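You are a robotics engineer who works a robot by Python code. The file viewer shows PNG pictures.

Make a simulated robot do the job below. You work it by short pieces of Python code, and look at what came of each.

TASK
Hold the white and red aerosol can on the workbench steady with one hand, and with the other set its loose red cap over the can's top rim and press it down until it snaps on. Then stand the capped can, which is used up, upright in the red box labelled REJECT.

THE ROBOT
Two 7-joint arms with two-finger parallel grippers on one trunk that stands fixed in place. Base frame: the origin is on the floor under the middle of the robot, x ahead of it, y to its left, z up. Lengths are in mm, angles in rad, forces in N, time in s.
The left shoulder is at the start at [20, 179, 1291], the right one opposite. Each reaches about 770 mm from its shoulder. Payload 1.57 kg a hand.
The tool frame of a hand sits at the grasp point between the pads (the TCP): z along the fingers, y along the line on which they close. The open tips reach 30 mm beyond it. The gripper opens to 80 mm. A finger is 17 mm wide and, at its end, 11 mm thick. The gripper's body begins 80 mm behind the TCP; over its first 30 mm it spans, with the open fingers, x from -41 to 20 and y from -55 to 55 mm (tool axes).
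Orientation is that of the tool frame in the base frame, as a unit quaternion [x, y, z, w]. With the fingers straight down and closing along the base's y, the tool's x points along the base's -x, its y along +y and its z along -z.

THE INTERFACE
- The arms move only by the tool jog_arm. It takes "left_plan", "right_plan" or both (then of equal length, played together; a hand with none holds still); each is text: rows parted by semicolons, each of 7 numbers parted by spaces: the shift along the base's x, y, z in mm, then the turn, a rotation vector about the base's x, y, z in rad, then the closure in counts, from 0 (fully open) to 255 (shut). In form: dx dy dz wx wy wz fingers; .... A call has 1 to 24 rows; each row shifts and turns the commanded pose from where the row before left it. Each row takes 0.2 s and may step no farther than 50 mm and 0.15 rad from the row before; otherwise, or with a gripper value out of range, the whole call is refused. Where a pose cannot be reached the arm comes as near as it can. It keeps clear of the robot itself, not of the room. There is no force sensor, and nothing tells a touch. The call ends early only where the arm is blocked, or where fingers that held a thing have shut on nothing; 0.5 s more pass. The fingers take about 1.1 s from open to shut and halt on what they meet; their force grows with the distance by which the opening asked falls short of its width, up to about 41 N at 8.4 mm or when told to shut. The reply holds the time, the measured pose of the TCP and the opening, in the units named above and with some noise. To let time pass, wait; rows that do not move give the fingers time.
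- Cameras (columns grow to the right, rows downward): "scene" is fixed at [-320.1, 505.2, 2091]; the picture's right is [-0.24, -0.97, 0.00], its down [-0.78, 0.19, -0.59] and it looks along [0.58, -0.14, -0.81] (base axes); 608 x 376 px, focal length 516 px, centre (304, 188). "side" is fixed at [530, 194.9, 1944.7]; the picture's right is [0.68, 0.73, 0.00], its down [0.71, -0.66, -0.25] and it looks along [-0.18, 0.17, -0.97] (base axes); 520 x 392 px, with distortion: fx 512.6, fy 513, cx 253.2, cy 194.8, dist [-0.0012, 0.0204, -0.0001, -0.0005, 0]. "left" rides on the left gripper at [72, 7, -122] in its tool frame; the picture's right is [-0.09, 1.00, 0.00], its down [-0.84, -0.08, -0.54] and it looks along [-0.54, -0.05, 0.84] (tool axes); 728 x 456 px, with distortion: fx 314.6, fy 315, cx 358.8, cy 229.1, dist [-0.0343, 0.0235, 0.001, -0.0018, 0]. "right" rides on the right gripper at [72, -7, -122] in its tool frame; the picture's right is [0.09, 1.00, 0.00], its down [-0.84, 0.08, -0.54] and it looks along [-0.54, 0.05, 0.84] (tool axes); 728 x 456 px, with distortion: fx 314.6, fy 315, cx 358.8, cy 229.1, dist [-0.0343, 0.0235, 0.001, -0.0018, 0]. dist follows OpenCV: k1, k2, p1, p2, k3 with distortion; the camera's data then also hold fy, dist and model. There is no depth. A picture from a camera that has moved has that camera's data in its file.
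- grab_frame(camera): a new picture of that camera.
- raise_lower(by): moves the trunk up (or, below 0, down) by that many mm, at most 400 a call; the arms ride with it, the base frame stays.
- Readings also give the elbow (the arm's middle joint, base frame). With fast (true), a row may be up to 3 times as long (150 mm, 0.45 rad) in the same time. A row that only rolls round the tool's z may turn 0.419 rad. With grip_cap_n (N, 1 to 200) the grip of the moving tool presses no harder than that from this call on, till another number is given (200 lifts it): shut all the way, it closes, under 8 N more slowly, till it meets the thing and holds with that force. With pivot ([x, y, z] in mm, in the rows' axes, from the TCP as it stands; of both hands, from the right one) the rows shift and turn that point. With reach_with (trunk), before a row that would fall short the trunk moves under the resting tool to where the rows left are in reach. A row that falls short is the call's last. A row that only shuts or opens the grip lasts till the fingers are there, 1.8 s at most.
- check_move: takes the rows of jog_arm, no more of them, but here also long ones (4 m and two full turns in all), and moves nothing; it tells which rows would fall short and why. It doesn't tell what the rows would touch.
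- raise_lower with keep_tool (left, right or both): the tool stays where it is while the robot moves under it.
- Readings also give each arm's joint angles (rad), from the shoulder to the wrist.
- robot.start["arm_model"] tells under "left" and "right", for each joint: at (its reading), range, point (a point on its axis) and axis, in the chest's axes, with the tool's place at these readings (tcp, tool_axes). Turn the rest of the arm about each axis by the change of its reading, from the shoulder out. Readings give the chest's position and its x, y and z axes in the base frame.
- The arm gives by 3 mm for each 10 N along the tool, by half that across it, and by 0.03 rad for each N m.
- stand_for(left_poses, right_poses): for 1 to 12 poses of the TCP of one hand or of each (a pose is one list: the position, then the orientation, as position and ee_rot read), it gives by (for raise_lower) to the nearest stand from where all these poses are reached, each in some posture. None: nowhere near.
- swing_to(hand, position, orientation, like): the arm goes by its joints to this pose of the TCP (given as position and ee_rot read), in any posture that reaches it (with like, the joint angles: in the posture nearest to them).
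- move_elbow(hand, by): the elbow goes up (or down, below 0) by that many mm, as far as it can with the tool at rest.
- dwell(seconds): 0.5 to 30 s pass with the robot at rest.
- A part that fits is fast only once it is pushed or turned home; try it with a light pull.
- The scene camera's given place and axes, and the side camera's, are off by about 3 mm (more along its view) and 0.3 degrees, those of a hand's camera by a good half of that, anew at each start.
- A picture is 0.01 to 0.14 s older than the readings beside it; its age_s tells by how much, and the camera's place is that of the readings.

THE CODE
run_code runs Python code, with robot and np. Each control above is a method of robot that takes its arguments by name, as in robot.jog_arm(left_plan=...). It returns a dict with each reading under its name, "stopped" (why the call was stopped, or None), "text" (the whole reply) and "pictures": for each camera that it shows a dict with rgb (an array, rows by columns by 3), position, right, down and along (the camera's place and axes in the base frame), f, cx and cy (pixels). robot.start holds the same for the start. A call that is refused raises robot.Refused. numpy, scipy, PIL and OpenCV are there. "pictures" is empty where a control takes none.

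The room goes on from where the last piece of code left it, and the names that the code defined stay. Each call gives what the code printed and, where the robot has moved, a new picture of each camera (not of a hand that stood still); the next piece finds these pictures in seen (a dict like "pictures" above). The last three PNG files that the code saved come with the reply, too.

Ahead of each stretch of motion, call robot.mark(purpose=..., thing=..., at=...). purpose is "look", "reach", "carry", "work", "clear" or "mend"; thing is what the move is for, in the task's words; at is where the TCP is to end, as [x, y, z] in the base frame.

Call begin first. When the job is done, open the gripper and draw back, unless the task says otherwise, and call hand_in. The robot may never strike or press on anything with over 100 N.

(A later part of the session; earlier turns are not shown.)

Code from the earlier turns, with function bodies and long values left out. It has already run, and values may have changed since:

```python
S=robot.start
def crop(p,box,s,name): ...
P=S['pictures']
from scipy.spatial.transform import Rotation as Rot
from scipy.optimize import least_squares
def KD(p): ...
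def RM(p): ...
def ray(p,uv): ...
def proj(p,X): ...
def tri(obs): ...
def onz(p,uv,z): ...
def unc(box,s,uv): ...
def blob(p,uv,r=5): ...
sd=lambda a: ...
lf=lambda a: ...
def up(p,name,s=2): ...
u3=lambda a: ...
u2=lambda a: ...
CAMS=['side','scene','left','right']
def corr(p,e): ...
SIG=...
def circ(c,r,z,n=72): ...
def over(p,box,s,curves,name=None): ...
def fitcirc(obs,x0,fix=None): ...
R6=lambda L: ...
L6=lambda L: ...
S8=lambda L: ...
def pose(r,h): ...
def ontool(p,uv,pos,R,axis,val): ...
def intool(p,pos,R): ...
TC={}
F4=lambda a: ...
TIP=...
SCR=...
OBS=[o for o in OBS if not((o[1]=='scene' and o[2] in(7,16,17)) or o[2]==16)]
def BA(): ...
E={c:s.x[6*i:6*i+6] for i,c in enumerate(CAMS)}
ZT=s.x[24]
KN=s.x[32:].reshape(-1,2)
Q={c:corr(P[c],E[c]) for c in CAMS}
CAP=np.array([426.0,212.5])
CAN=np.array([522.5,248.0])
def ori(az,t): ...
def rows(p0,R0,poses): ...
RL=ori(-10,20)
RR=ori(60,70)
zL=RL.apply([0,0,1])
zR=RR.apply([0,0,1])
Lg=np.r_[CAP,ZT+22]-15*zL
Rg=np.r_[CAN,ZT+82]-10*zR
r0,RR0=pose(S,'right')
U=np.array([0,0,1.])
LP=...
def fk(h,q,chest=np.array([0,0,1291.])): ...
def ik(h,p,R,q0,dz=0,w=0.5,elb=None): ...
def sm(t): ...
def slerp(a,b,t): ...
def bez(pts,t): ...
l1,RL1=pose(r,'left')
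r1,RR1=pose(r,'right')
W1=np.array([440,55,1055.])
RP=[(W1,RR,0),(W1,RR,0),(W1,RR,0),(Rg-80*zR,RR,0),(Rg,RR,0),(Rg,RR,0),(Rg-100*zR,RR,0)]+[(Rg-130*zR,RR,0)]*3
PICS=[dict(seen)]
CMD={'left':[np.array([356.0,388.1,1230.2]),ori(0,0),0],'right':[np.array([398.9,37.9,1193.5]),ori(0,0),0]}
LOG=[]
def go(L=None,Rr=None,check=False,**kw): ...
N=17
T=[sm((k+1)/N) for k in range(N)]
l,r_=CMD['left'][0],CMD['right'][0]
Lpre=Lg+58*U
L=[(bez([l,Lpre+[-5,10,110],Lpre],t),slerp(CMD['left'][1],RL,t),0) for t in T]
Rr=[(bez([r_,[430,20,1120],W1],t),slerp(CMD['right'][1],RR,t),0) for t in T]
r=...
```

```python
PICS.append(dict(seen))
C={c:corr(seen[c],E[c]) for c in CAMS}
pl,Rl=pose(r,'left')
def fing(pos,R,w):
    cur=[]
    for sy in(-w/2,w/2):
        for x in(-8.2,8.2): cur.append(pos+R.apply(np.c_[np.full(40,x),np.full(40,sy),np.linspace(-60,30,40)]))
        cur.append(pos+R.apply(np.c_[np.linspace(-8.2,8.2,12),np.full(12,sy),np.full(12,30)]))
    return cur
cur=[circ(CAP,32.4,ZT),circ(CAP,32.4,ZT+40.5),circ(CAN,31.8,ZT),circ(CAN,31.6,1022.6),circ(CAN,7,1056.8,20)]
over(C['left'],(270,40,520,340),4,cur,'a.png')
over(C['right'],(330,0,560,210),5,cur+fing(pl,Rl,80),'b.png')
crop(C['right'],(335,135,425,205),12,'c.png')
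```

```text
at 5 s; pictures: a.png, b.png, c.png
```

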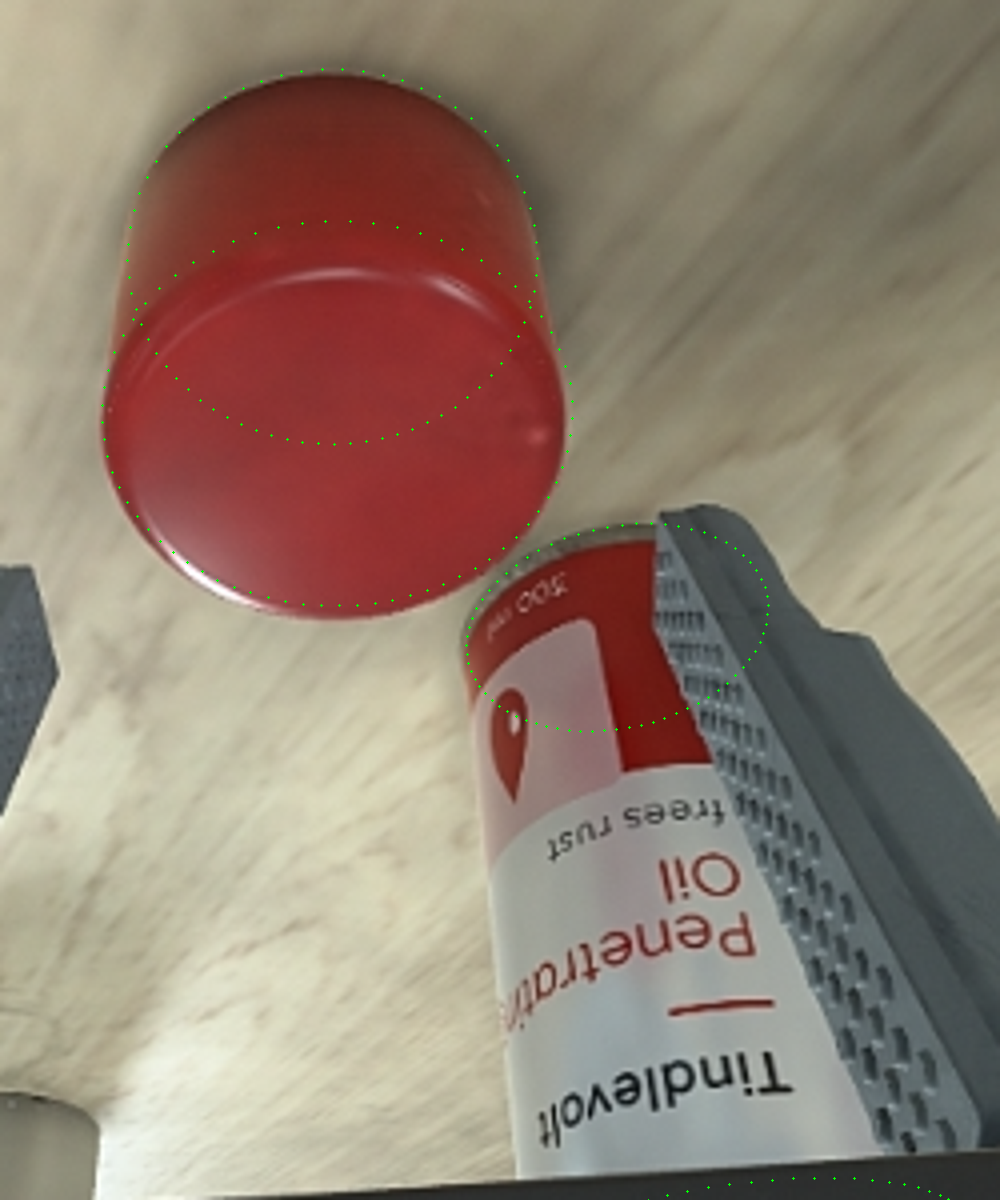

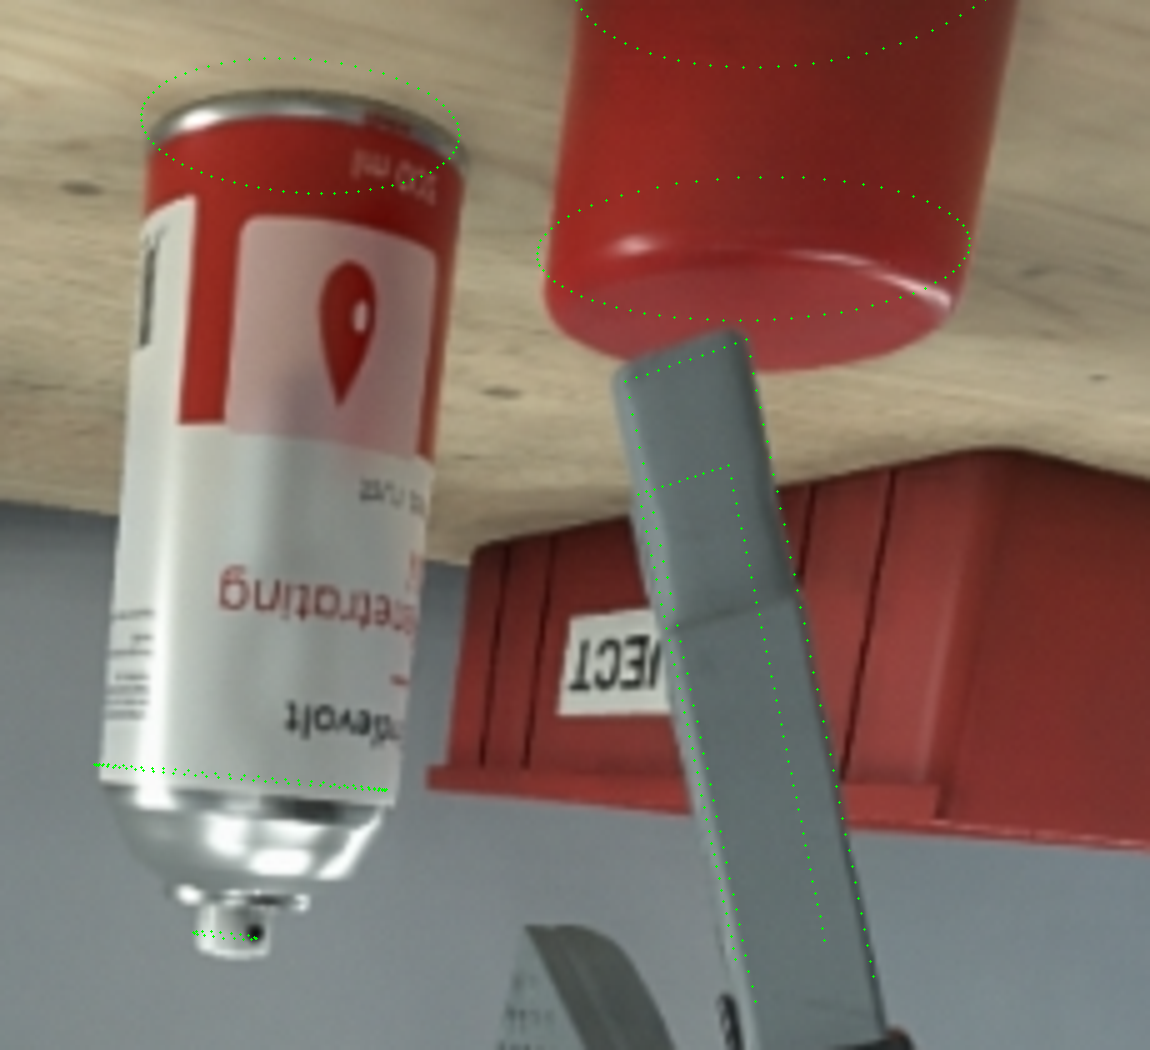

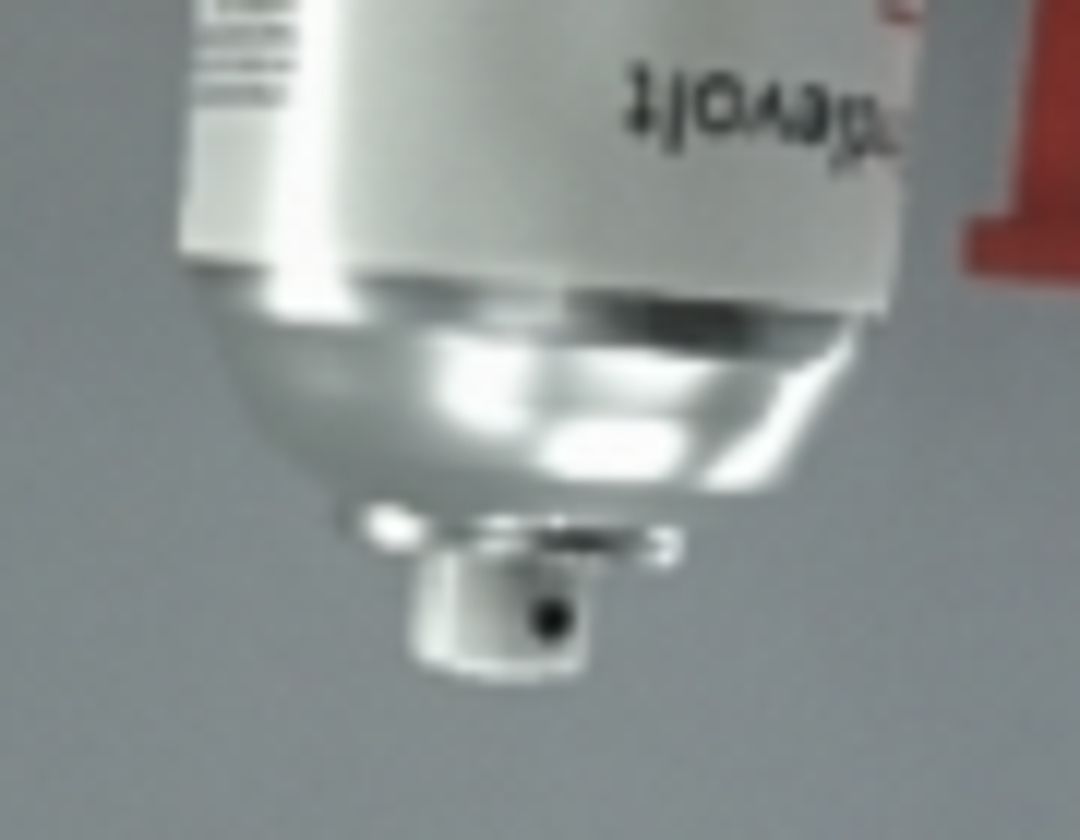

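```python
A4=lambda L:[unc((270,40),4,a) for a in L];B5=lambda L:[unc((330,0),5,a) for a in L];C12=lambda L:[unc((335,135),12,a) for a in L]
P1,P2=PICS
# more knots
def addk(p,c,ids,r=6):
    q=corr(p,E[c])
    for i in ids:
        g=proj(q,[*KN[i],ZT])[0];uv=blob(p,g,r+(3 if i in(0,1,3) else 0));print(c,i,(uv-g).round(1),end=' | ')
        if np.linalg.norm(uv-g)<3.5: OBS.append((p,c,i,uv))
addk(P1['left'],'left',[0,1,2,3,4,5,7,12]);addk(P1['right'],'right',[0,1,4,7,10,12,13]);addk(P2['left'],'left',[4,7,12])
EDG=[(P['right'],'right','capb',R6([(119,255),(135,195),(185,135),(265,102),(310,110)])),(P['left'],'left','capb',L6([(265,114),(330,133),(385,185),(402,240),(225,124)])),
(P['right'],'right','capt',R6([(420,325),(360,385),(275,414)])),(P['left'],'left','capt',L6([(135,320),(190,375),(260,396)])),
(P['right'],'right','canb',R6([(162,610),(185,550),(230,512),(290,494),(335,503)])),(P['left'],'left','canb',L6([(400,462),(470,437),(540,462),(580,510),(588,555)])),
(P['right'],'right','cant',R6([(309,845),(335,785),(400,730),(480,708),(550,727),(594,810)])),(P['left'],'left','cant',L6([(450,665),(490,695),(515,750)])),(P['side'],'side','cant',S8([(512,475),(655,334),(802,480),(555,375),(758,375),(655,622)])),
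(P2['left'],'left','capb',A4([(335,71),(400,82),(465,118),(515,185),(270,81),(205,113),(152,170)])),
(P2['left'],'left','capt',A4([(335,620),(420,607),(490,570),(250,607),(180,570)])),
(P2['left'],'left','canb',A4([(640,521),(570,532),(520,555),(480,592),(462,640)])),
(P2['right'],'right','canb',B5([(290,88),(360,96),(430,120),(220,94),(170,112)])),
(P2['right'],'right','capt',B5([(780,371),(860,359),(920,337),(600,353)])),
(P2['right'],'right','cant',C12([(179,255),(888,316),(400,268),(650,290)]))]
PTS=[('captop',P['side'],'side',unc((190,240),8,(267,303))),('captop',P['right'],'right',unc((430,80),6,(303,280))),('captop',P['left'],'left',unc((210,100),6,(240,280))),
('noz',P['side'],'side',unc((190,240),8,(662,470))),('noz',P['right'],'right',unc((430,80),6,(510,914))),('noz',P2['right'],'right',C12([(497,678)])[0])]
FIX=[(P2['right'],'right',pl+Rl.apply([0,-48,29.5]),B5([(678,348)])[0])]
def dcurve(U,pts):
    out=[]
    for uv in pts:
        a,b=U[:-1],U[1:];d=b-a;t=np.clip(((uv-a)*d).sum(1)/np.maximum((d*d).sum(1),1e-12),0,1);e=uv-(a+d*t[:,None]);n=np.hypot(*e.T);i=n.argmin()
        out.append(n[i]*np.sign(d[i,0]*e[i,1]-d[i,1]*e[i,0]))
    return np.array(out)
HP=[]
for p,c in [(o[0],o[1]) for o in OBS]+[(e[0],e[1]) for e in EDG]:
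    if c in('left','right') and not any(p is h for h in HP): HP.append(p)
def BA2():
    n=len(KN);m=len(HP)
    o0=[426,212.5,32.4,31,42,522.5,248,31.8,31.6,127,161]
    def f(x):
        E={c:x[6*i:6*i+6] for i,c in enumerate(CAMS)}; z=x[24]; g=x[25:32]; o=x[32:43]; N=x[43:43+6*m].reshape(-1,6); K=x[43+6*m:].reshape(-1,2)
        cc={}
        def cam(p,c):
            if id(p) not in cc:
                e=E[c].copy()
                for j,h in enumerate(HP):
                    if h is p: e=e+N[j]
                cc[id(p)]=corr(p,e)
            return cc[id(p)]
        r=[]; cache={}
        for p,c,i,uv in OBS:
            if id(p) not in cache: cache[id(p)]=proj(cam(p,c),np.c_[K,np.full(n,z)])
            r+=list((cache[id(p)][i]-uv)/0.4)
        cs=dict(capb=circ(o[:2],o[2],z,120),capt=circ(o[:2],o[3],z+o[4]-0.6,120),canb=circ(o[5:7],o[7],z,120),cant=circ(o[5:7],o[8],z+o[9],120))
        for p,c,k,pts in EDG: r+=list(dcurve(proj(cam(p,c),cs[k]),np.array(pts))/0.5)
        for k,p,c,uv in PTS: r+=list((proj(cam(p,c),[*o[:2],z+o[4]] if k=='captop' else [*o[5:7],z+o[10]])[0]-uv)/0.5)
        for p,c,X,uv in FIX: r+=list((proj(cam(p,c),X)[0]-uv)/1.5)
        for h in TIP:
            q=corr(TC[h],E[h])
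            for (sx,sy),uv in TIP[h]: r+=list((proj(q,[sx*g[0],sy*40,g[1]])[0]-uv)/0.8)
            for (y,zz),uv in zip([(-g[2],g[5]),(-g[3],g[6]),(g[3],g[6]),(g[2],g[5])],SCR[h]): r+=list((proj(q,[g[4],y,zz])[0]-uv)/2.0)
        r+=list((g-[8.2,30,38,20,20,-88,-88])/[1,1.0,10,10,2,10,10])
        r+=list((K-KN).ravel()/100); r+=list((N/[.4,.4,.4,.0015,.0015,.0015]).ravel())
        for c in CAMS: r+=list(E[c]/SIG[c])
        return np.array(r)
    return least_squares(f,np.r_[np.concatenate([E[c] for c in CAMS]),ZT,[8.2,30,33,18,19,-87,-87],o0,np.zeros(6*m),KN.ravel()],loss='soft_l1',f_scale=2,x_scale='jac',max_nfev=25)
s=BA2();E={c:s.x[6*i:6*i+6] for i,c in enumerate(CAMS)};ZT=s.x[24];KN=s.x[43+6*len(HP):].reshape(-1,2);O=s.x[32:43]
print();print(E,ZT,s.x[25:32],O,s.cost,len(s.fun));print(s.x[43:43+6*len(HP)].reshape(-1,6));print(np.sqrt(np.diag(np.linalg.inv(s.jac.T@s.jac)))[[24,32,33,37,38]])
for h in TC: print(corr(TC[h],E[h])['position'])
```

```text
left 0 [-0.7 -0.5] | left 1 [-0.6 -0.8] | left 2 [-0.6 -0.8] | left 3 [-0.3 -1.1] | left 4 [-0.2 -0.5] | left 5 [-0.5 -0.7] | left 7 [-0.4 -0.3] | left 12 [-0.2 -0.2] | right 0 [ 0.1 -0.1] | right 1 [ 0.4 -0.1] | right 4 [-0.1  0.3] | right 7 [-0.4 -0.3] | right 10 [-0.3  0.6] | right 12 [-0.3  0.5] | right 13 [-0.2  0.7] | left 4 [0.4 0.5] | left 7 [-0.7  0.4] | left 12 [0.7 0.3] | 
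{'side': array([-0.641,  1.293,  1.708, -0.   , -0.   ,  0.001]), 'scene': array([-0.556,  0.503,  0.877,  0.002,  0.002, -0.   ]), 'left': array([ 2.264,  1.305,  1.125, -0.002, -0.002, -0.   ]), 'right': array([ 2.468, -1.393, -3.07 , -0.002, -0.001, -0.   ])} 899.4365369437975 [  8.123  27.446  33.313  18.282  18.671 -88.829 -88.783] [424.593 212.348  31.98   30.584  45.158 520.553 247.581  32.219  31.463 126.003 161.105] 37.874919677290876 354
[[-0.114 -0.1   -0.12  -0.001  0.     0.   ]
 [ 0.132 -0.103 -0.062  0.    -0.    -0.001]
 [ 0.027  0.014  0.029  0.     0.    -0.   ]
 [ 0.126  0.045  0.08   0.    -0.001  0.001]
 [ 0.058  0.279 -0.112  0.001  0.     0.   ]
 [-0.085 -0.093 -0.141 -0.001  0.001 -0.   ]]
[0.671 0.476 0.367 0.489 0.434]
[  70.676    7.982 -121.648]
[  73.853   -6.306 -124.222]
at 5 s; pictures: none, as the robot has not moved
```

```python
CAP=O[:2].copy();CAN=O[5:7].copy();ZS=ZT+O[9];ZN=ZT+O[10]
Lg=np.r_[CAP,ZT+24.5]-14*zL
l=CMD['left'][0];tgt=Lg-[0.5,0.3,0.2]
L=[(bez([l,tgt],sm((k+1)/5)),RL,0) for k in range(5)]+[(tgt,RL,0),(tgt,RL,255)]
robot.mark(purpose='reach',thing='red cap',at=Lg.round().tolist())
r=go(L)
```

```text
t: 7.6
left_position: [419.6, 212.0, 935.8]
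left_ee_rot: [0.083, 0.981, -0.015, 0.174]
left_grip_width: 64.1
left_joint angles: [-0.988, 2.388, 0.447, 2.035, 1.239, -0.588, 1.176]
left_elbow: [217.8, 369.7, 1319.0]
right_position: [440.6, 54.9, 1056.1]
right_ee_rot: [-0.407, 0.711, 0.286, 0.497]
right_grip_width: 80.0
right_joint angles: [1.237, 0.777, -1.511, 2.049, -2.482, 0.375, -2.475]
right_elbow: [236.8, -363.5, 1145.5]
left joints allow a turn about the tool's z of: [4.189, -1.92]
trunk travel left (down, up): [-274.0, 296.0]
chest position: [-0.3, -0.2, 1221.0]
chest axes: [[1.0, 0.0, 0.0], [0.0, 1.0, 0.0], [0.0, 0.0, 1.0]]
stopped None
left meas-cmd [ 0.2 -0.9 -1.1] [-0.001 -0.002  0.006]
right meas-cmd [ 0.6 -0.1  1.1] [ 0.001  0.002 -0.006]
at 8 s; pictures: scene, left, side
```

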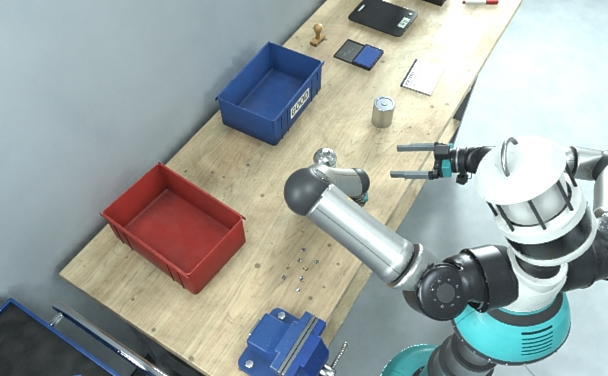

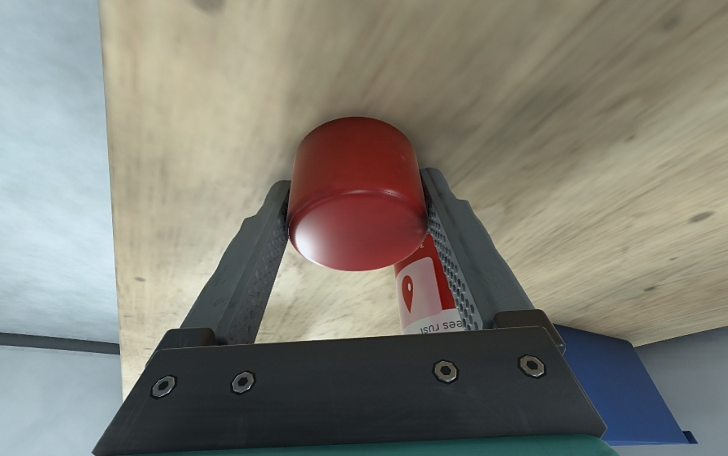

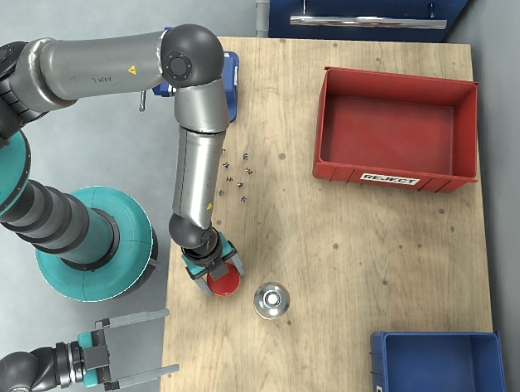

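```python
from scipy.spatial import cKDTree
PG=dict(seen); PG['right']=robot.grab_frame(camera='right')['pictures']['right']
def boxpts(x,y,z,st=6):
    g=[np.linspace(a,b,max(2,int(abs(b-a)/st)+1)) for a,b in(x,y,z)];return np.stack(np.meshgrid(*g),-1).reshape(-1,3)
def hand(w):
    return np.vstack([boxpts((-9,9),(s*w/2,s*(w/2+12)),(-10,30)) for s in(-1,1)]+[boxpts((-10,10),(s*w/2,s*(w/2+18)),(-85,-10)) for s in(-1,1)]+[boxpts((-20,20),(-62,62),(-115,-80)),boxpts((-41,-20),(-25,25),(-115,-80)),boxpts((-42,42),(-42,42),(-250,-115),12),boxpts((45,98),(-25,25),(-150,-105))])
capt=RL.inv().apply(np.vstack([circ(CAP,32,ZT+h,36) for h in(0,15,30,45)])-Lg)
OFF=np.r_[CAP,ZT]-Lg
canp=np.vstack([circ(CAN,31.5,z,48) for z in np.arange(ZT,ZS+1,6)]+[circ(CAN,25,ZS+14,36),circ(CAN,15,ZS+23,24),circ(CAN,8,ZN,12)])
Lh=np.r_[CAN,ZN+9]-OFF; Rg=np.r_[CAN,ZT+82]-10*zR
N=18;l=CMD['left'][0]
L=[(bez([l,l+190*U,l+[15,6,205],Lh+[-40,-15,18],Lh],sm((k+1)/14)),RL,255) for k in range(N)]
Rt=Rg-[0.5,0,0.8]
Rr=[(bez([W1,Rt-135*zR,Rt-80*zR,Rt-40*zR,Rt],sm((k-2)/15)),RR,0) for k in range(N)]
for a,b in zip(L,Rr):
    A=a[0]+a[1].apply(np.vstack([hand(64),capt]));B=b[0]+b[1].apply(hand(80))
    print(a[0].round(),b[0].round(),'hh %.0f  L-can %.0f  R-can %.1f  Rlow %.0f'%(cKDTree(A).query(B)[0].min(),cKDTree(A).query(canp)[0].min(),cKDTree(B).query(canp)[0].min(),B[:,2].min()-ZT))
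go(L,Rr,check=True)
pl,Rl=pose(r,'left')
cur=[circ(CAP,32,ZT),circ(CAP,30.6,ZT+44.5),circ(CAN,32.2,ZT),circ(CAN,31.5,ZS),circ(CAN,7,ZN,20)]
over(corr(PG['left'],E['left']),(250,90,500,340),4,cur,'a.png')
over(corr(PG['right'],E['right']),(330,0,560,210),4,cur+fing(pl,Rl,64),'b.png');
```

```text
[419. 213. 948.] [ 440.   55. 1055.] hh 50  L-can 39  R-can 147.5  Rlow 99
[420. 213. 976.] [ 440.   55. 1055.] hh 47  L-can 39  R-can 147.5  Rlow 99
[ 421.  213. 1013.] [ 440.   55. 1055.] hh 57  L-can 38  R-can 147.5  Rlow 99
[ 423.  214. 1051.] [ 441.   59. 1054.] hh 54  L-can 35  R-can 143.8  Rlow 98
[ 428.  216. 1083.] [ 443.   69. 1050.] hh 51  L-can 36  R-can 134.0  Rlow 95
[ 435.  219. 1106.] [ 446.   84. 1045.] hh 51  L-can 41  R-can 119.3  Rlow 89
[ 445.  222. 1119.] [ 451.  102. 1039.] hh 59  L-can 41  R-can 101.8  Rlow 83
[ 457.  227. 1124.] [ 457.  122. 1032.] hh 64  L-can 34  R-can 83.1  Rlow 76
[ 471.  232. 1124.] [ 464.  141. 1024.] hh 67  L-can 27  R-can 65.0  Rlow 69
[ 485.  237. 1120.] [ 472.  159. 1017.] hh 68  L-can 22  R-can 47.9  Rlow 62
[ 497.  241. 1115.] [ 480.  176. 1010.] hh 68  L-can 18  R-can 32.9  Rlow 55
[ 507.  245. 1111.] [ 488.  191. 1004.] hh 69  L-can 20  R-can 20.8  Rlow 49
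[ 514.  248. 1108.] [496. 205. 999.] hh 68  L-can 24  R-can 12.3  Rlow 43
[ 516.  248. 1107.] [502. 216. 994.] hh 57  L-can 26  R-can 8.8  Rlow 38
[ 516.  248. 1107.] [508. 226. 990.] hh 49  L-can 26  R-can 8.1  Rlow 34
[ 516.  248. 1107.] [512. 233. 987.] hh 43  L-can 26  R-can 8.1  Rlow 31
[ 516.  248. 1107.] [514. 238. 985.] hh 40  L-can 26  R-can 8.1  Rlow 29
[ 516.  248. 1107.] [515. 239. 984.] hh 39  L-can 26  R-can 8.1  Rlow 28
every row is in reach
at 8 s; pictures: scene, side, a.png, b.png
```

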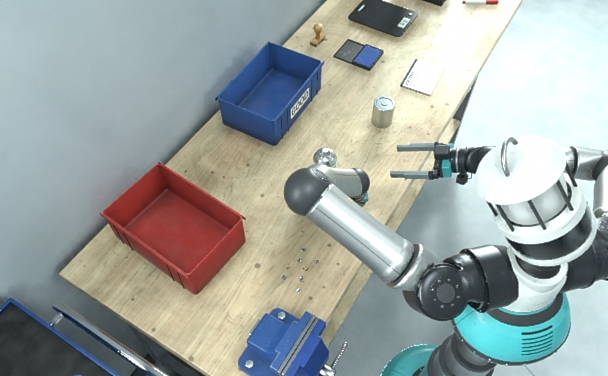

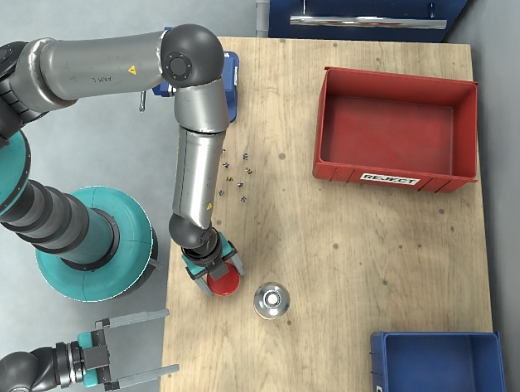

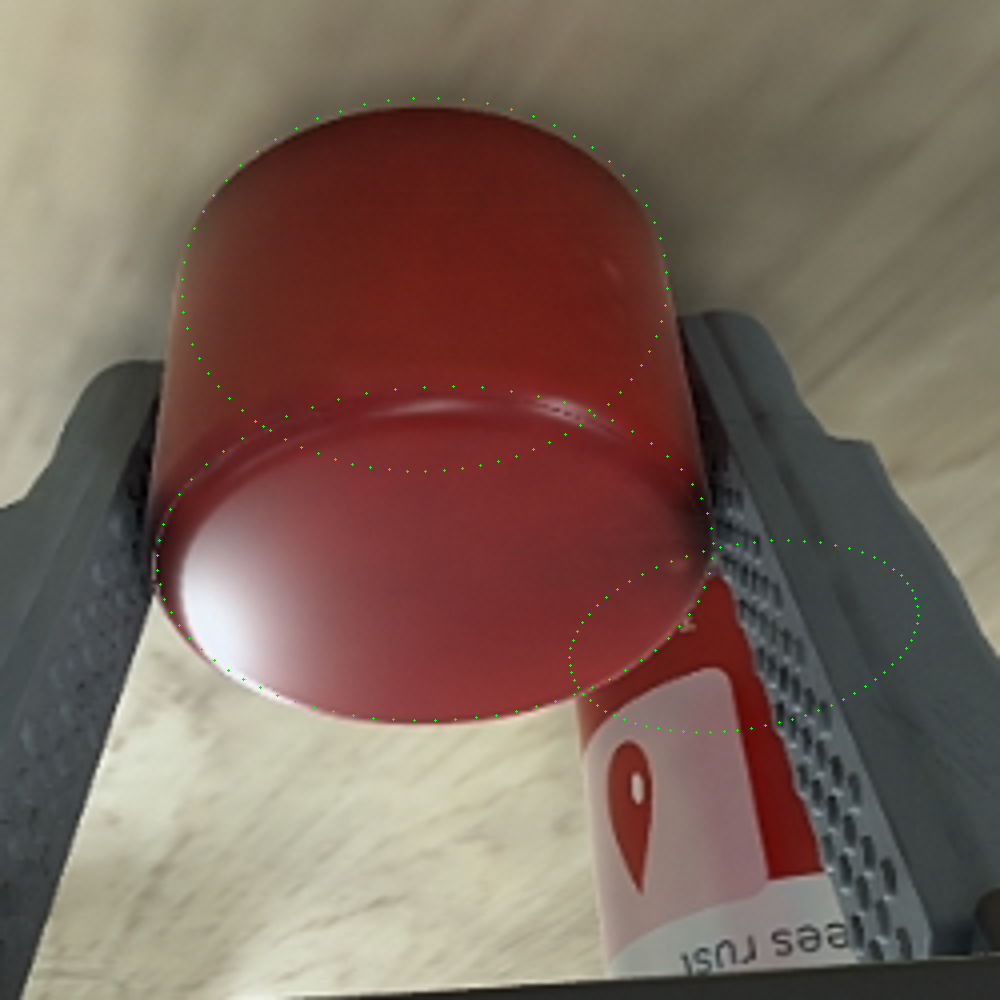

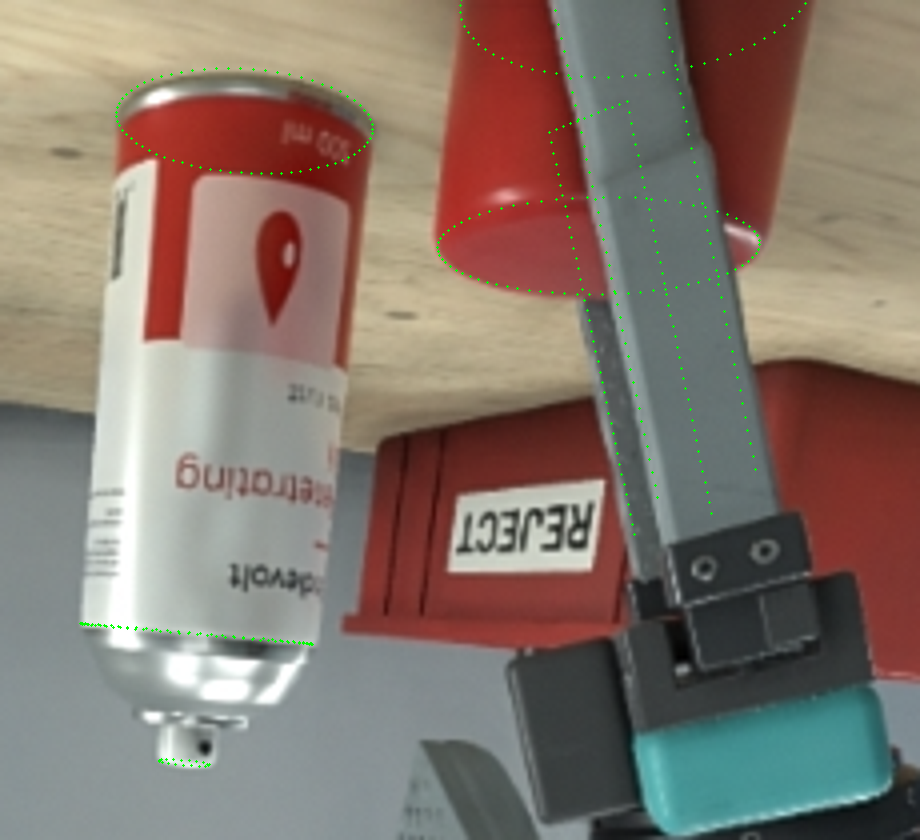

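```python
robot.mark(purpose='carry',thing='red cap',at=Lh.round().tolist())
r=go(L,Rr)
pr,Rr_=pose(r,'right')
if r['stopped'] is None and np.linalg.norm(pr-Rg)<3:
    robot.mark(purpose='reach',thing='white and red aerosol can',at=Rg.round().tolist())
    r=go(None,[(Rt,RR,255)])
```

```text
t: 11.5
left_position: [516.8, 249.7, 1107.1]
left_ee_rot: [0.083, 0.981, -0.015, 0.174]
left_grip_width: 64.1
left_joint angles: [-0.803, 2.417, 0.651, 1.545, 2.028, -0.955, 0.354]
left_elbow: [200.8, 359.9, 1367.4]
right_position: [515.2, 239.5, 983.6]
right_ee_rot: [-0.407, 0.71, 0.287, 0.497]
right_grip_width: 80.0
right_joint angles: [1.182, 0.045, -1.583, 1.189, -2.524, 0.22, -2.505]
right_elbow: [288.4, -162.8, 1111.6]
left joints allow a turn about the tool's z of: [3.316, -2.793]
right joints allow a turn about the tool's z of: [2.618, -0.873]
trunk travel left (down, up): [-274.0, 296.0]
chest position: [-0.3, -0.2, 1221.0]
chest axes: [[1.0, 0.0, 0.0], [0.0, 1.0, 0.0], [0.0, 0.0, 1.0]]
stopped None
left meas-cmd [ 1.   1.3 -0.1] [-0.001 -0.002  0.006]
right meas-cmd [-0.2  0.1 -0.5] [ 0.003  0.002 -0.004]
t: 12.9
left_position: [516.8, 249.7, 1107.1]
left_ee_rot: [0.083, 0.981, -0.015, 0.174]
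left_grip_width: 64.1
left_joint angles: [-0.803, 2.417, 0.651, 1.545, 2.028, -0.955, 0.354]
left_elbow: [200.4, 364.0, 1363.4]
right_position: [515.2, 239.4, 983.6]
right_ee_rot: [-0.407, 0.711, 0.286, 0.497]
right_grip_width: 0.1
right_joint angles: [1.182, 0.045, -1.583, 1.189, -2.524, 0.222, -2.505]
right_elbow: [288.4, -162.8, 1111.6]
right joints allow a turn about the tool's z of: [2.618, -0.873]
trunk travel left (down, up): [-274.0, 296.0]
chest position: [-0.3, -0.2, 1221.0]
chest axes: [[1.0, 0.0, 0.0], [0.0, 1.0, 0.0], [0.0, 0.0, 1.0]]
stopped None
left meas-cmd [ 1.   1.3 -0.1] [-0.001 -0.002  0.006]
right meas-cmd [-0.2 -0.  -0.5] [ 0.001  0.002 -0.006]
at 13 s; pictures: scene, right, left, side
```

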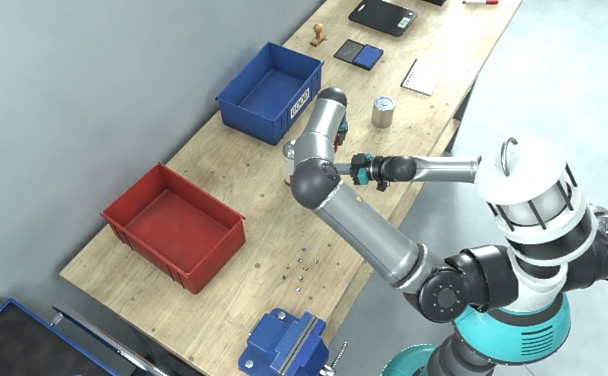

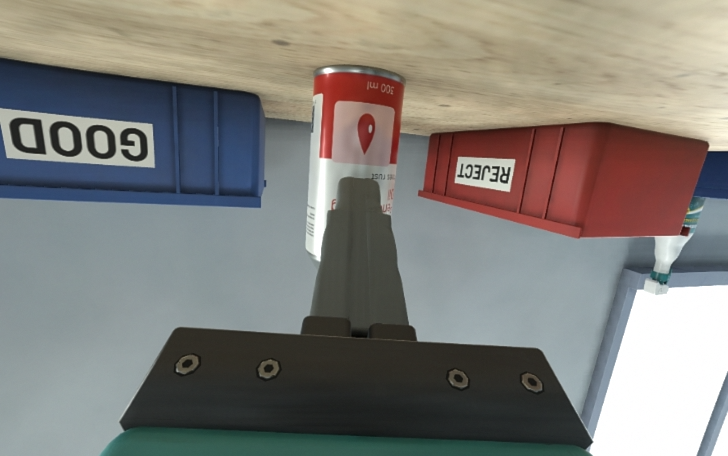

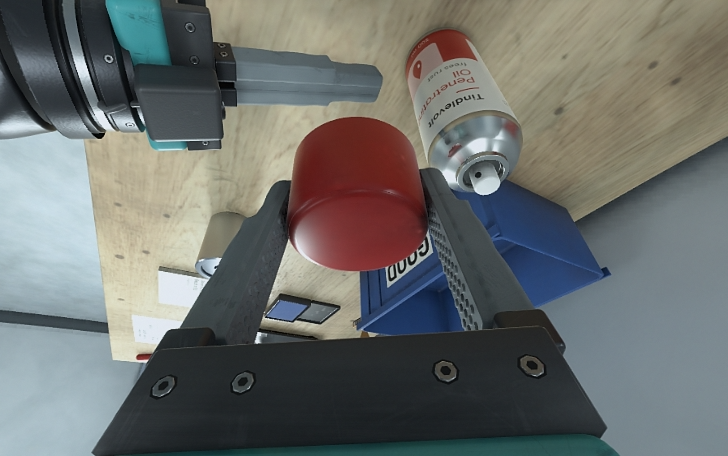

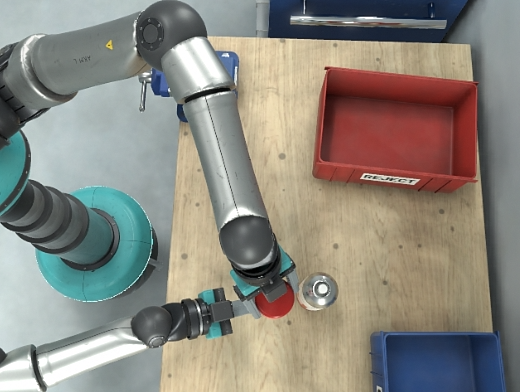

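```python
P3=dict(seen)
print([list(x['pictures'].keys()) for x in LOG])
pp=LOG[-2]['pictures']
for n,k in zip('abc',[k for k in('left','right','side','scene') if k in pp]): up(pp[k],n+'.png',2)
```

```text
[[], [], [], []]
at 13 s; pictures: none, as the robot has not moved
```

```python
crop(P3['left'],(200,10,540,210),4,'a.png')
crop(P3['right'],(280,50,440,290),5,'b.png')
crop(P3['side'],(190,250,350,350),8,'c.png')
```

```text
at 13 s; pictures: a.png, b.png, c.png
```

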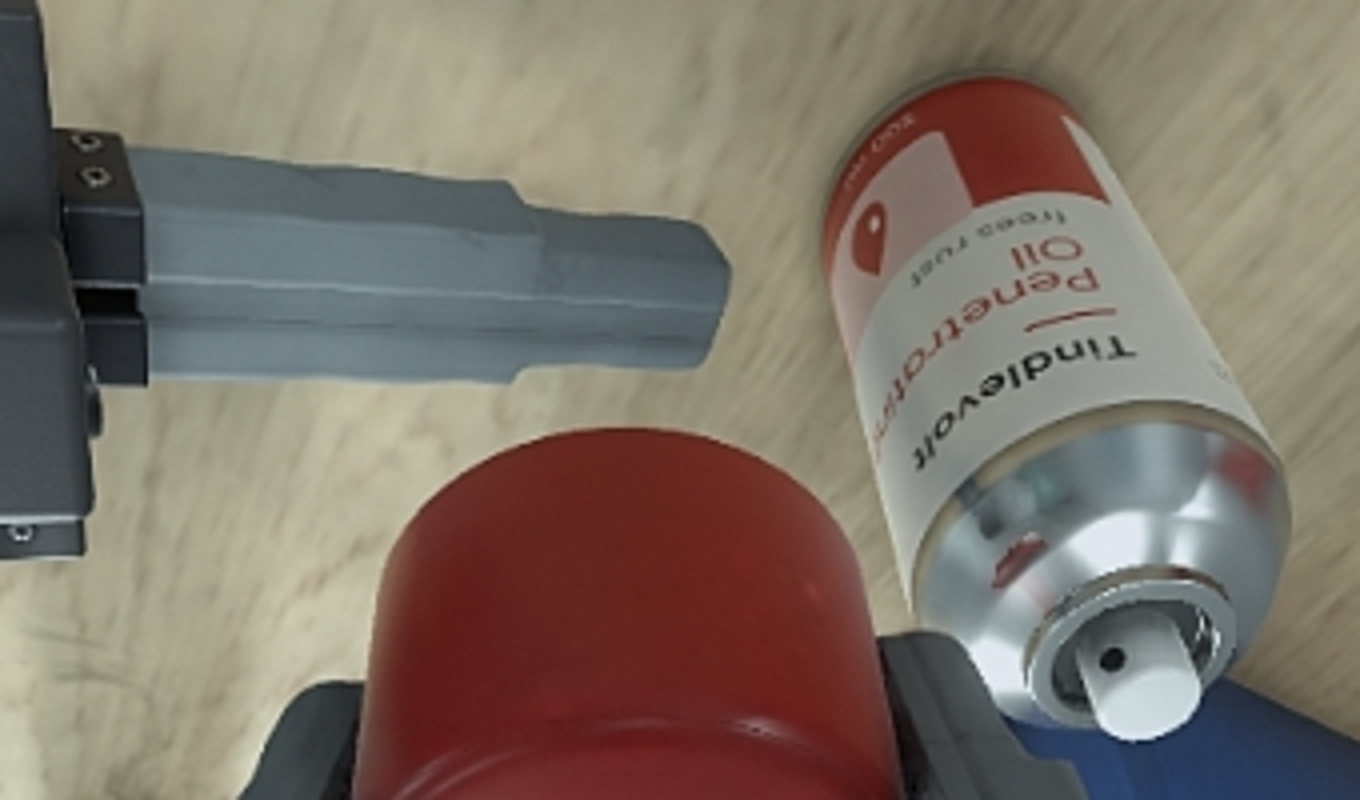

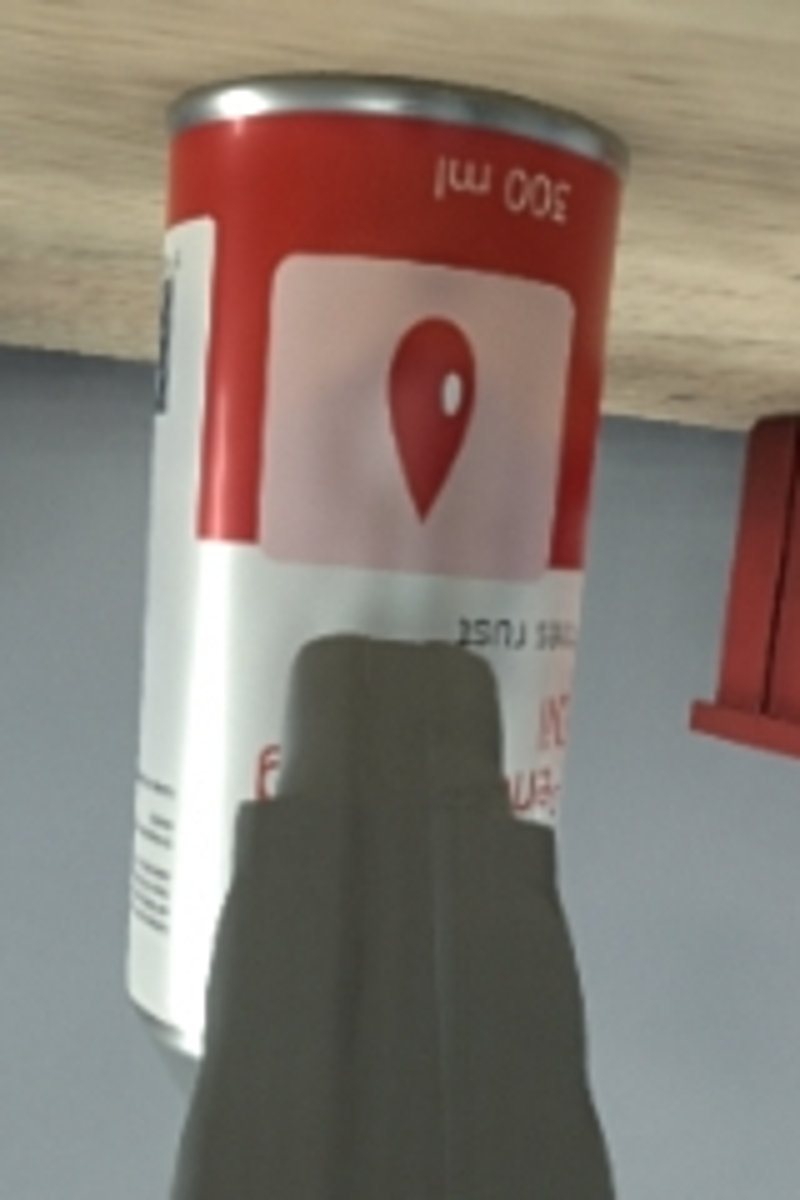

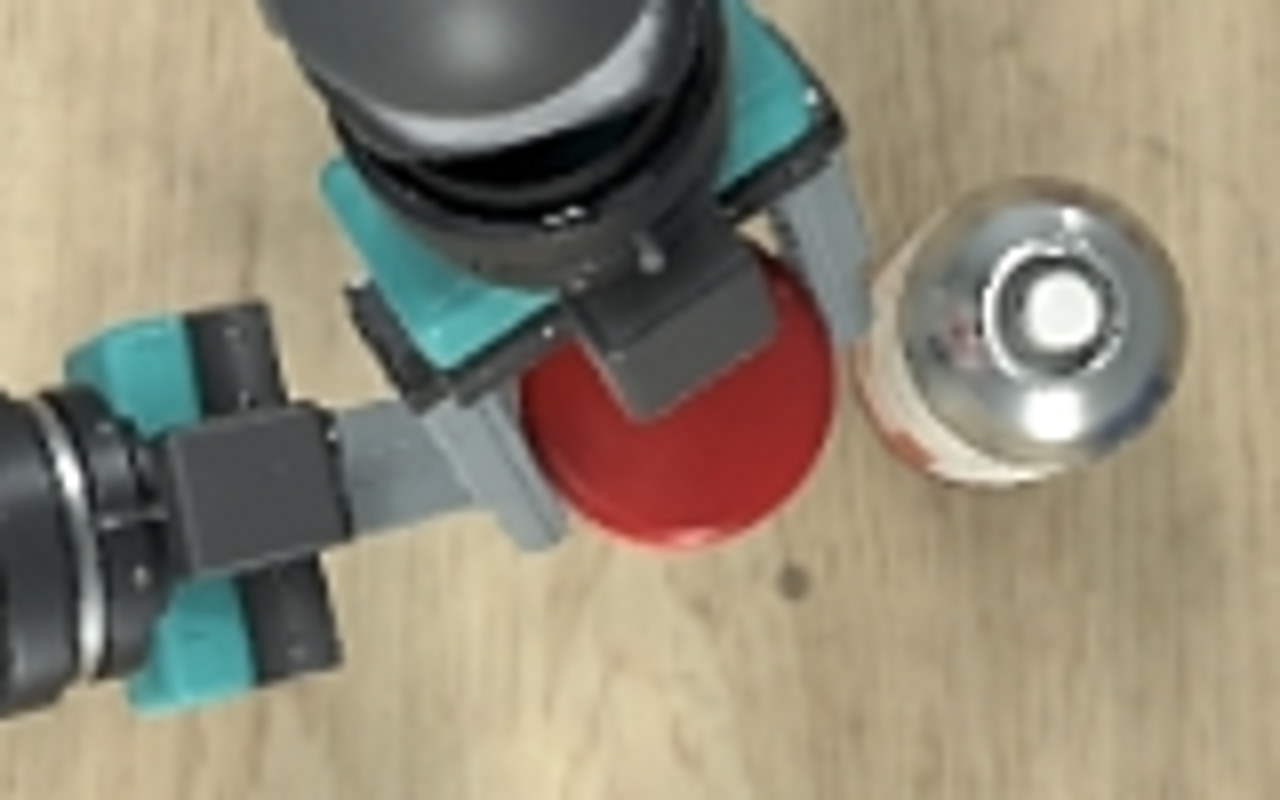

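```python
C={c:corr(P3[c],E[c]) for c in CAMS}
a4=lambda L:[unc((200,10),4,a) for a in L];b5=lambda L:[unc((280,50),5,a) for a in L];c8=lambda L:[unc((190,250),8,a) for a in L]
print(tri([(C['left'],a4([(1149,700)])[0]),(C['side'],c8([(1063,310)])[0])]))
print(fitcirc([(C['left'],a4([(990,68),(920,82),(865,130),(828,195),(1050,88)]))],[560,320,32,ZT],ZT))
print(fitcirc([(C['left'],a4([(1160,399),(1240,420),(1288,490),(1060,418),(980,470),(925,540),(912,595)])),(C['side'],c8([(1040,175),(1186,320),(897,325),(940,218),(1143,218)]))],[560,320,32,ZS]))
def bearing(p,a,b):
    o,d1=ray(p,a);_,d2=ray(p,b);a1,a2=np.arctan2(d1[1],d1[0]),np.arctan2(d2[1],d2[0]);m=(a1+a2)/2;D=31.5/np.sin(abs(a1-a2)/2)
    return o[:2]+D*np.array([np.cos(m),np.sin(m)])
print(bearing(C['right'],*b5([(167,190),(617,220)])),bearing(C['right'],*b5([(146,540),(587,560)])),bearing(C['right'],*b5([(133,800),(560,810)])))
CAN2=np.array([563.,319.])
res=[]
for dz in(-70,-120,-170,-220):
  for t in(70,78,85):
    for az in(45,52,60):
        R_=ori(az,t);z_=R_.apply([0,0,1]);best=None
        for ex in range(-30,41,5):
            q,e,el=ik('right',np.r_[CAN2,ZT+92]+ex*z_,R_,np.array(r['right_joint angles']),dz,w=0.1)
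            if e<0.3: best=(ex,q.round(2),el.round())
            else: break
        print(dz,t,az,best)
```

```text
(array([ 566.43 ,  321.413, 1060.174]), [[-0.1, 0.0], [0.0, -0.0]])
(array([566.317, 321.74 ,  31.091, 899.437]), array([-0. ,  0.4, -0.5,  0.2, -0.1]))
(array([ 566.094,  321.397,   31.5  , 1027.988]), array([ 0.2,  0. , -0.1,  0.3, -0.4, -0.2, -0.1, -0.1, -0. ,  0.6, -0.4,  0.2]))
[564.984 318.436] [562.596 314.508] [562.681 314.572]
-70 70 45 None
-70 70 52 (-10, array([ 1.25, -0.4 , -1.67,  0.52, -2.14,  0.11, -2.74]), array([ 263.,  -39., 1136.]))
-70 70 60 (-20, array([ 1.41, -0.39, -2.18,  0.52, -2.48, -0.16, -1.89]), array([ 274.,  -46., 1163.]))
-70 78 45 None
-70 78 52 (-10, array([ 1.1 , -0.4 , -1.38,  0.49, -2.63, -0.  , -2.62]), array([ 251.,  -40., 1108.]))
-70 78 60 (-20, array([ 1.24, -0.35, -1.81,  0.49, -2.54, -0.2 , -2.25]), array([ 267.,  -54., 1128.]))
-70 85 45 None
-70 85 52 (-15, array([ 1.02, -0.4 , -1.31,  0.46, -2.42, -0.16, -2.95]), array([ 243.,  -40., 1093.]))
-70 85 60 (-25, array([ 1.13, -0.35, -1.62,  0.44, -2.57, -0.31, -2.47]), array([ 258.,  -53., 1106.]))
-120 70 45 (-5, array([ 1.26, -0.38, -1.45,  0.7 , -2.7 ,  0.39, -2.32]), array([ 269.,  -46., 1094.]))
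-120 70 52 (0, array([ 1.33, -0.4 , -1.59,  0.56, -2.06,  0.21, -2.82]), array([ 270.,  -40., 1108.]))
-120 70 60 None
-120 78 45 None
-120 78 52 (0, array([ 1.2 , -0.38, -1.42,  0.59, -2.62,  0.1 , -2.51]), array([ 265.,  -46., 1081.]))
-120 78 60 (-5, array([ 1.37, -0.38, -1.92,  0.5 , -2.5 , -0.17, -2.1 ]), array([ 273.,  -46., 1110.]))
-120 85 45 None
-120 85 52 (-5, array([ 1.05, -0.38, -1.14,  0.62, -2.77,  0.01, -2.72]), array([ 252.,  -48., 1050.]))
-120 85 60 (-5, array([ 1.24, -0.4 , -1.67,  0.4 , -2.59, -0.27, -2.3 ]), array([ 262.,  -40., 1085.]))
-170 70 45 (5, array([ 1.43, -0.4 , -1.57,  0.67, -2.46,  0.4 , -2.32]), array([ 274.,  -39., 1084.]))
-170 70 52 (5, array([ 1.4 , -0.39, -1.47,  0.61, -2.07,  0.32, -2.86]), array([ 275.,  -43., 1078.]))
-170 70 60 (-30, array([ 1.48, -0.18, -1.6 ,  0.91, -1.77,  0.28, -3.  ]), array([ 300., -100., 1094.]))
-170 78 45 None
-170 78 52 (10, array([ 1.35, -0.39, -1.54,  0.6 , -2.42,  0.13, -2.48]), array([ 273.,  -43., 1066.]))
-170 78 60 (5, array([ 1.51, -0.4 , -2.01,  0.52, -2.55, -0.16, -1.87]), array([ 277.,  -42., 1092.]))
-170 85 45 None
-170 85 52 (10, array([ 1.21, -0.4 , -1.27,  0.58, -2.86,  0.05, -2.4 ]), array([ 263.,  -41., 1037.]))
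-170 85 60 (5, array([ 1.37, -0.38, -1.73,  0.49, -2.51, -0.19, -2.24]), array([ 274.,  -45., 1065.]))
-220 70 45 (5, array([ 1.49, -0.39, -1.44,  0.71, -2.38,  0.5 , -2.46]), array([ 278.,  -43., 1054.]))
-220 70 52 (5, array([ 1.48, -0.37, -1.39,  0.66, -2.05,  0.42, -2.86]), array([ 280.,  -47., 1052.]))
-220 70 60 (-30, array([ 1.57, -0.17, -1.56,  0.93, -1.71,  0.36, -3.  ]), array([ 302., -102., 1071.]))
-220 78 45 (10, array([ 1.38, -0.38, -1.35,  0.74, -2.75,  0.4 , -2.28]), array([ 276.,  -45., 1027.]))
-220 78 52 (15, array([ 1.48, -0.39, -1.57,  0.61, -2.18,  0.19, -2.6 ]), array([ 278.,  -42., 1047.]))
-220 78 60 (-15, array([ 1.51, -0.2 , -1.6 ,  0.87, -1.74,  0.16, -3.  ]), array([ 299.,  -93., 1053.]))
-220 85 45 None
-220 85 52 (15, array([ 1.33, -0.39, -1.32,  0.63, -2.64,  0.13, -2.48]), array([ 274.,  -44., 1016.]))
-220 85 60 (10, array([ 1.51, -0.37, -1.81,  0.56, -2.44, -0.14, -2.13]), array([ 281.,  -49., 1048.]))
at 13 s; pictures: none, as the robot has not moved
```

```python
CAN2=np.array([566.3,321.4])
def P7(p,R): return [float(v) for v in np.r_[p,R.as_quat()]]
Lh2=np.r_[CAN2,ZN+9]-OFF
for az,t in((50,78),(54,78),(52,82),(52,74)):
    R_=ori(az,t);z_=R_.apply([0,0,1])
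    for ex in(0,5,10):
        a=robot.stand_for(right_poses=[P7(np.r_[CAN2,ZT+92]+ex*z_,R_)],left_poses=[P7(Lh2,RL),P7(Lh2-60*U,RL)])
        print(az,t,ex,a['text'].replace('\n',' ')[:160])
for dz in(-190,-220,-250):
    q=np.array(r['left_joint angles'])
    for p in(Lh,Lh2,Lh2-60*U):
        q,e,el=ik('left',p,RL,q,dz);print(dz,q.round(2),round(e,1),el.round())
    for az,t in((48,78),(51,78),(54,78),(51,82)):
        R_=ori(az,t);z_=R_.apply([0,0,1]);q=np.array(r['right_joint angles']);best=None
        for ex in range(-30,41,2):
            q,e,el=ik('right',np.r_[CAN2,ZT+92]+ex*z_,R_,q,dz,w=0.1)
            if e<0.3: best=(ex,q.round(2),el.round())
        print('   ',az,t,best,'low',(np.r_[CAN2,92]+R_.apply(hand(80)))[:,2].min().round())
print('handle',tri([(Q['side'],u3((425,333))),(Q['scene'],u3((1037,1030)))]))
pl2,Rl2=pose(LOG[0],'left');q=corr(P2['right'],E['right'])
for uv in[(578,255),(600,234),(634,259),(610,279)]: print(ontool(q,uv,pl2,Rl2,1,0).round())
```

```text
50 78 0 by: None
50 78 5 by: None
50 78 10 by: None
54 78 0 by: None
54 78 5 by: None
54 78 10 by: None
52 82 0 by: None
52 82 5 by: None
52 82 10 by: None
52 74 0 by: None
52 74 5 by: None
52 74 10 by: None
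-190 [-0.68  2.49  0.76  1.31  2.18 -1.26  0.22] 0.0 [ 188.  341. 1278.]
-190 [-0.88  2.54  0.8   0.82  2.23 -1.38 -0.12] 0.0 [ 227.  326. 1247.]
-190 [-0.91  2.46  0.77  1.02  2.19 -1.21 -0.04] 0.0 [ 221.  347. 1231.]
    48 78 (8, array([ 1.33, -0.4 , -1.38,  0.65, -2.67,  0.27, -2.38]), array([ 272.,  -41., 1046.])) low 18.0
    51 78 (10, array([ 1.4 , -0.4 , -1.54,  0.59, -2.38,  0.17, -2.48]), array([ 273.,  -39., 1058.])) low 18.0
    54 78 (8, array([ 1.5 , -0.4 , -1.82,  0.58, -2.08,  0.04, -2.47]), array([ 277.,  -41., 1076.])) low 18.0
    51 82 (10, array([ 1.31, -0.4 , -1.39,  0.6 , -2.67,  0.13, -2.4 ]), array([ 270.,  -40., 1040.])) low 10.0
-220 [-0.66  2.52  0.79  1.22  2.21 -1.34  0.18] 0.0 [ 189.  332. 1255.]
-220 [-0.96  2.57  1.1   0.66  2.02 -1.55 -0.14] 0.0 [ 239.  317. 1208.]
-220 [-1.    2.43  1.07  0.94  1.98 -1.39 -0.02] 0.0 [ 227.  350. 1188.]
    48 78 (12, array([ 1.48, -0.4 , -1.57,  0.63, -2.52,  0.26, -2.24]), array([ 276.,  -39., 1047.])) low 18.0
    51 78 (12, array([ 1.47, -0.4 , -1.53,  0.6 , -2.25,  0.21, -2.56]), array([ 276.,  -40., 1045.])) low 18.0
    54 78 (12, array([ 1.49, -0.4 , -1.6 ,  0.56, -1.75,  0.15, -3.  ]), array([ 276.,  -39., 1050.])) low 18.0
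    51 82 (14, array([ 1.45, -0.4 , -1.57,  0.59, -2.64,  0.13, -2.17]), array([ 275.,  -39., 1039.])) low 10.0
-250 [-0.66  2.57  0.82  1.1   2.23 -1.43  0.14] 0.0 [ 192.  320. 1231.]
-250 [-1.06  2.57  1.57  0.61  1.64 -1.72 -0.12] 8.6 [ 246.  314. 1168.]
-250 [-1.15  2.45  1.54  0.82  1.66 -1.62 -0.03] 0.0 [ 242.  342. 1139.]
    48 78 (12, array([ 1.49, -0.4 , -1.41,  0.65, -2.42,  0.33, -2.48]), array([ 277.,  -40., 1024.])) low 18.0
    51 78 (12, array([ 1.52, -0.39, -1.5 ,  0.63, -2.16,  0.26, -2.64]), array([ 278.,  -42., 1031.])) low 18.0
    54 78 (12, array([ 1.55, -0.39, -1.55,  0.58, -1.76,  0.21, -2.98]), array([ 278.,  -42., 1035.])) low 18.0
    51 82 (14, array([ 1.48, -0.39, -1.46,  0.63, -2.4 ,  0.2 , -2.47]), array([ 278.,  -42., 1020.])) low 10.0
handle (array([ 53.057, 321.206, 940.678]), [[0.5, -0.2], [0.5, 0.0]])
[  58.    0. -126.]
[  76.    0. -111.]
[  95.    0. -135.]
[  78.    0. -149.]
at 13 s; pictures: scene, side
```

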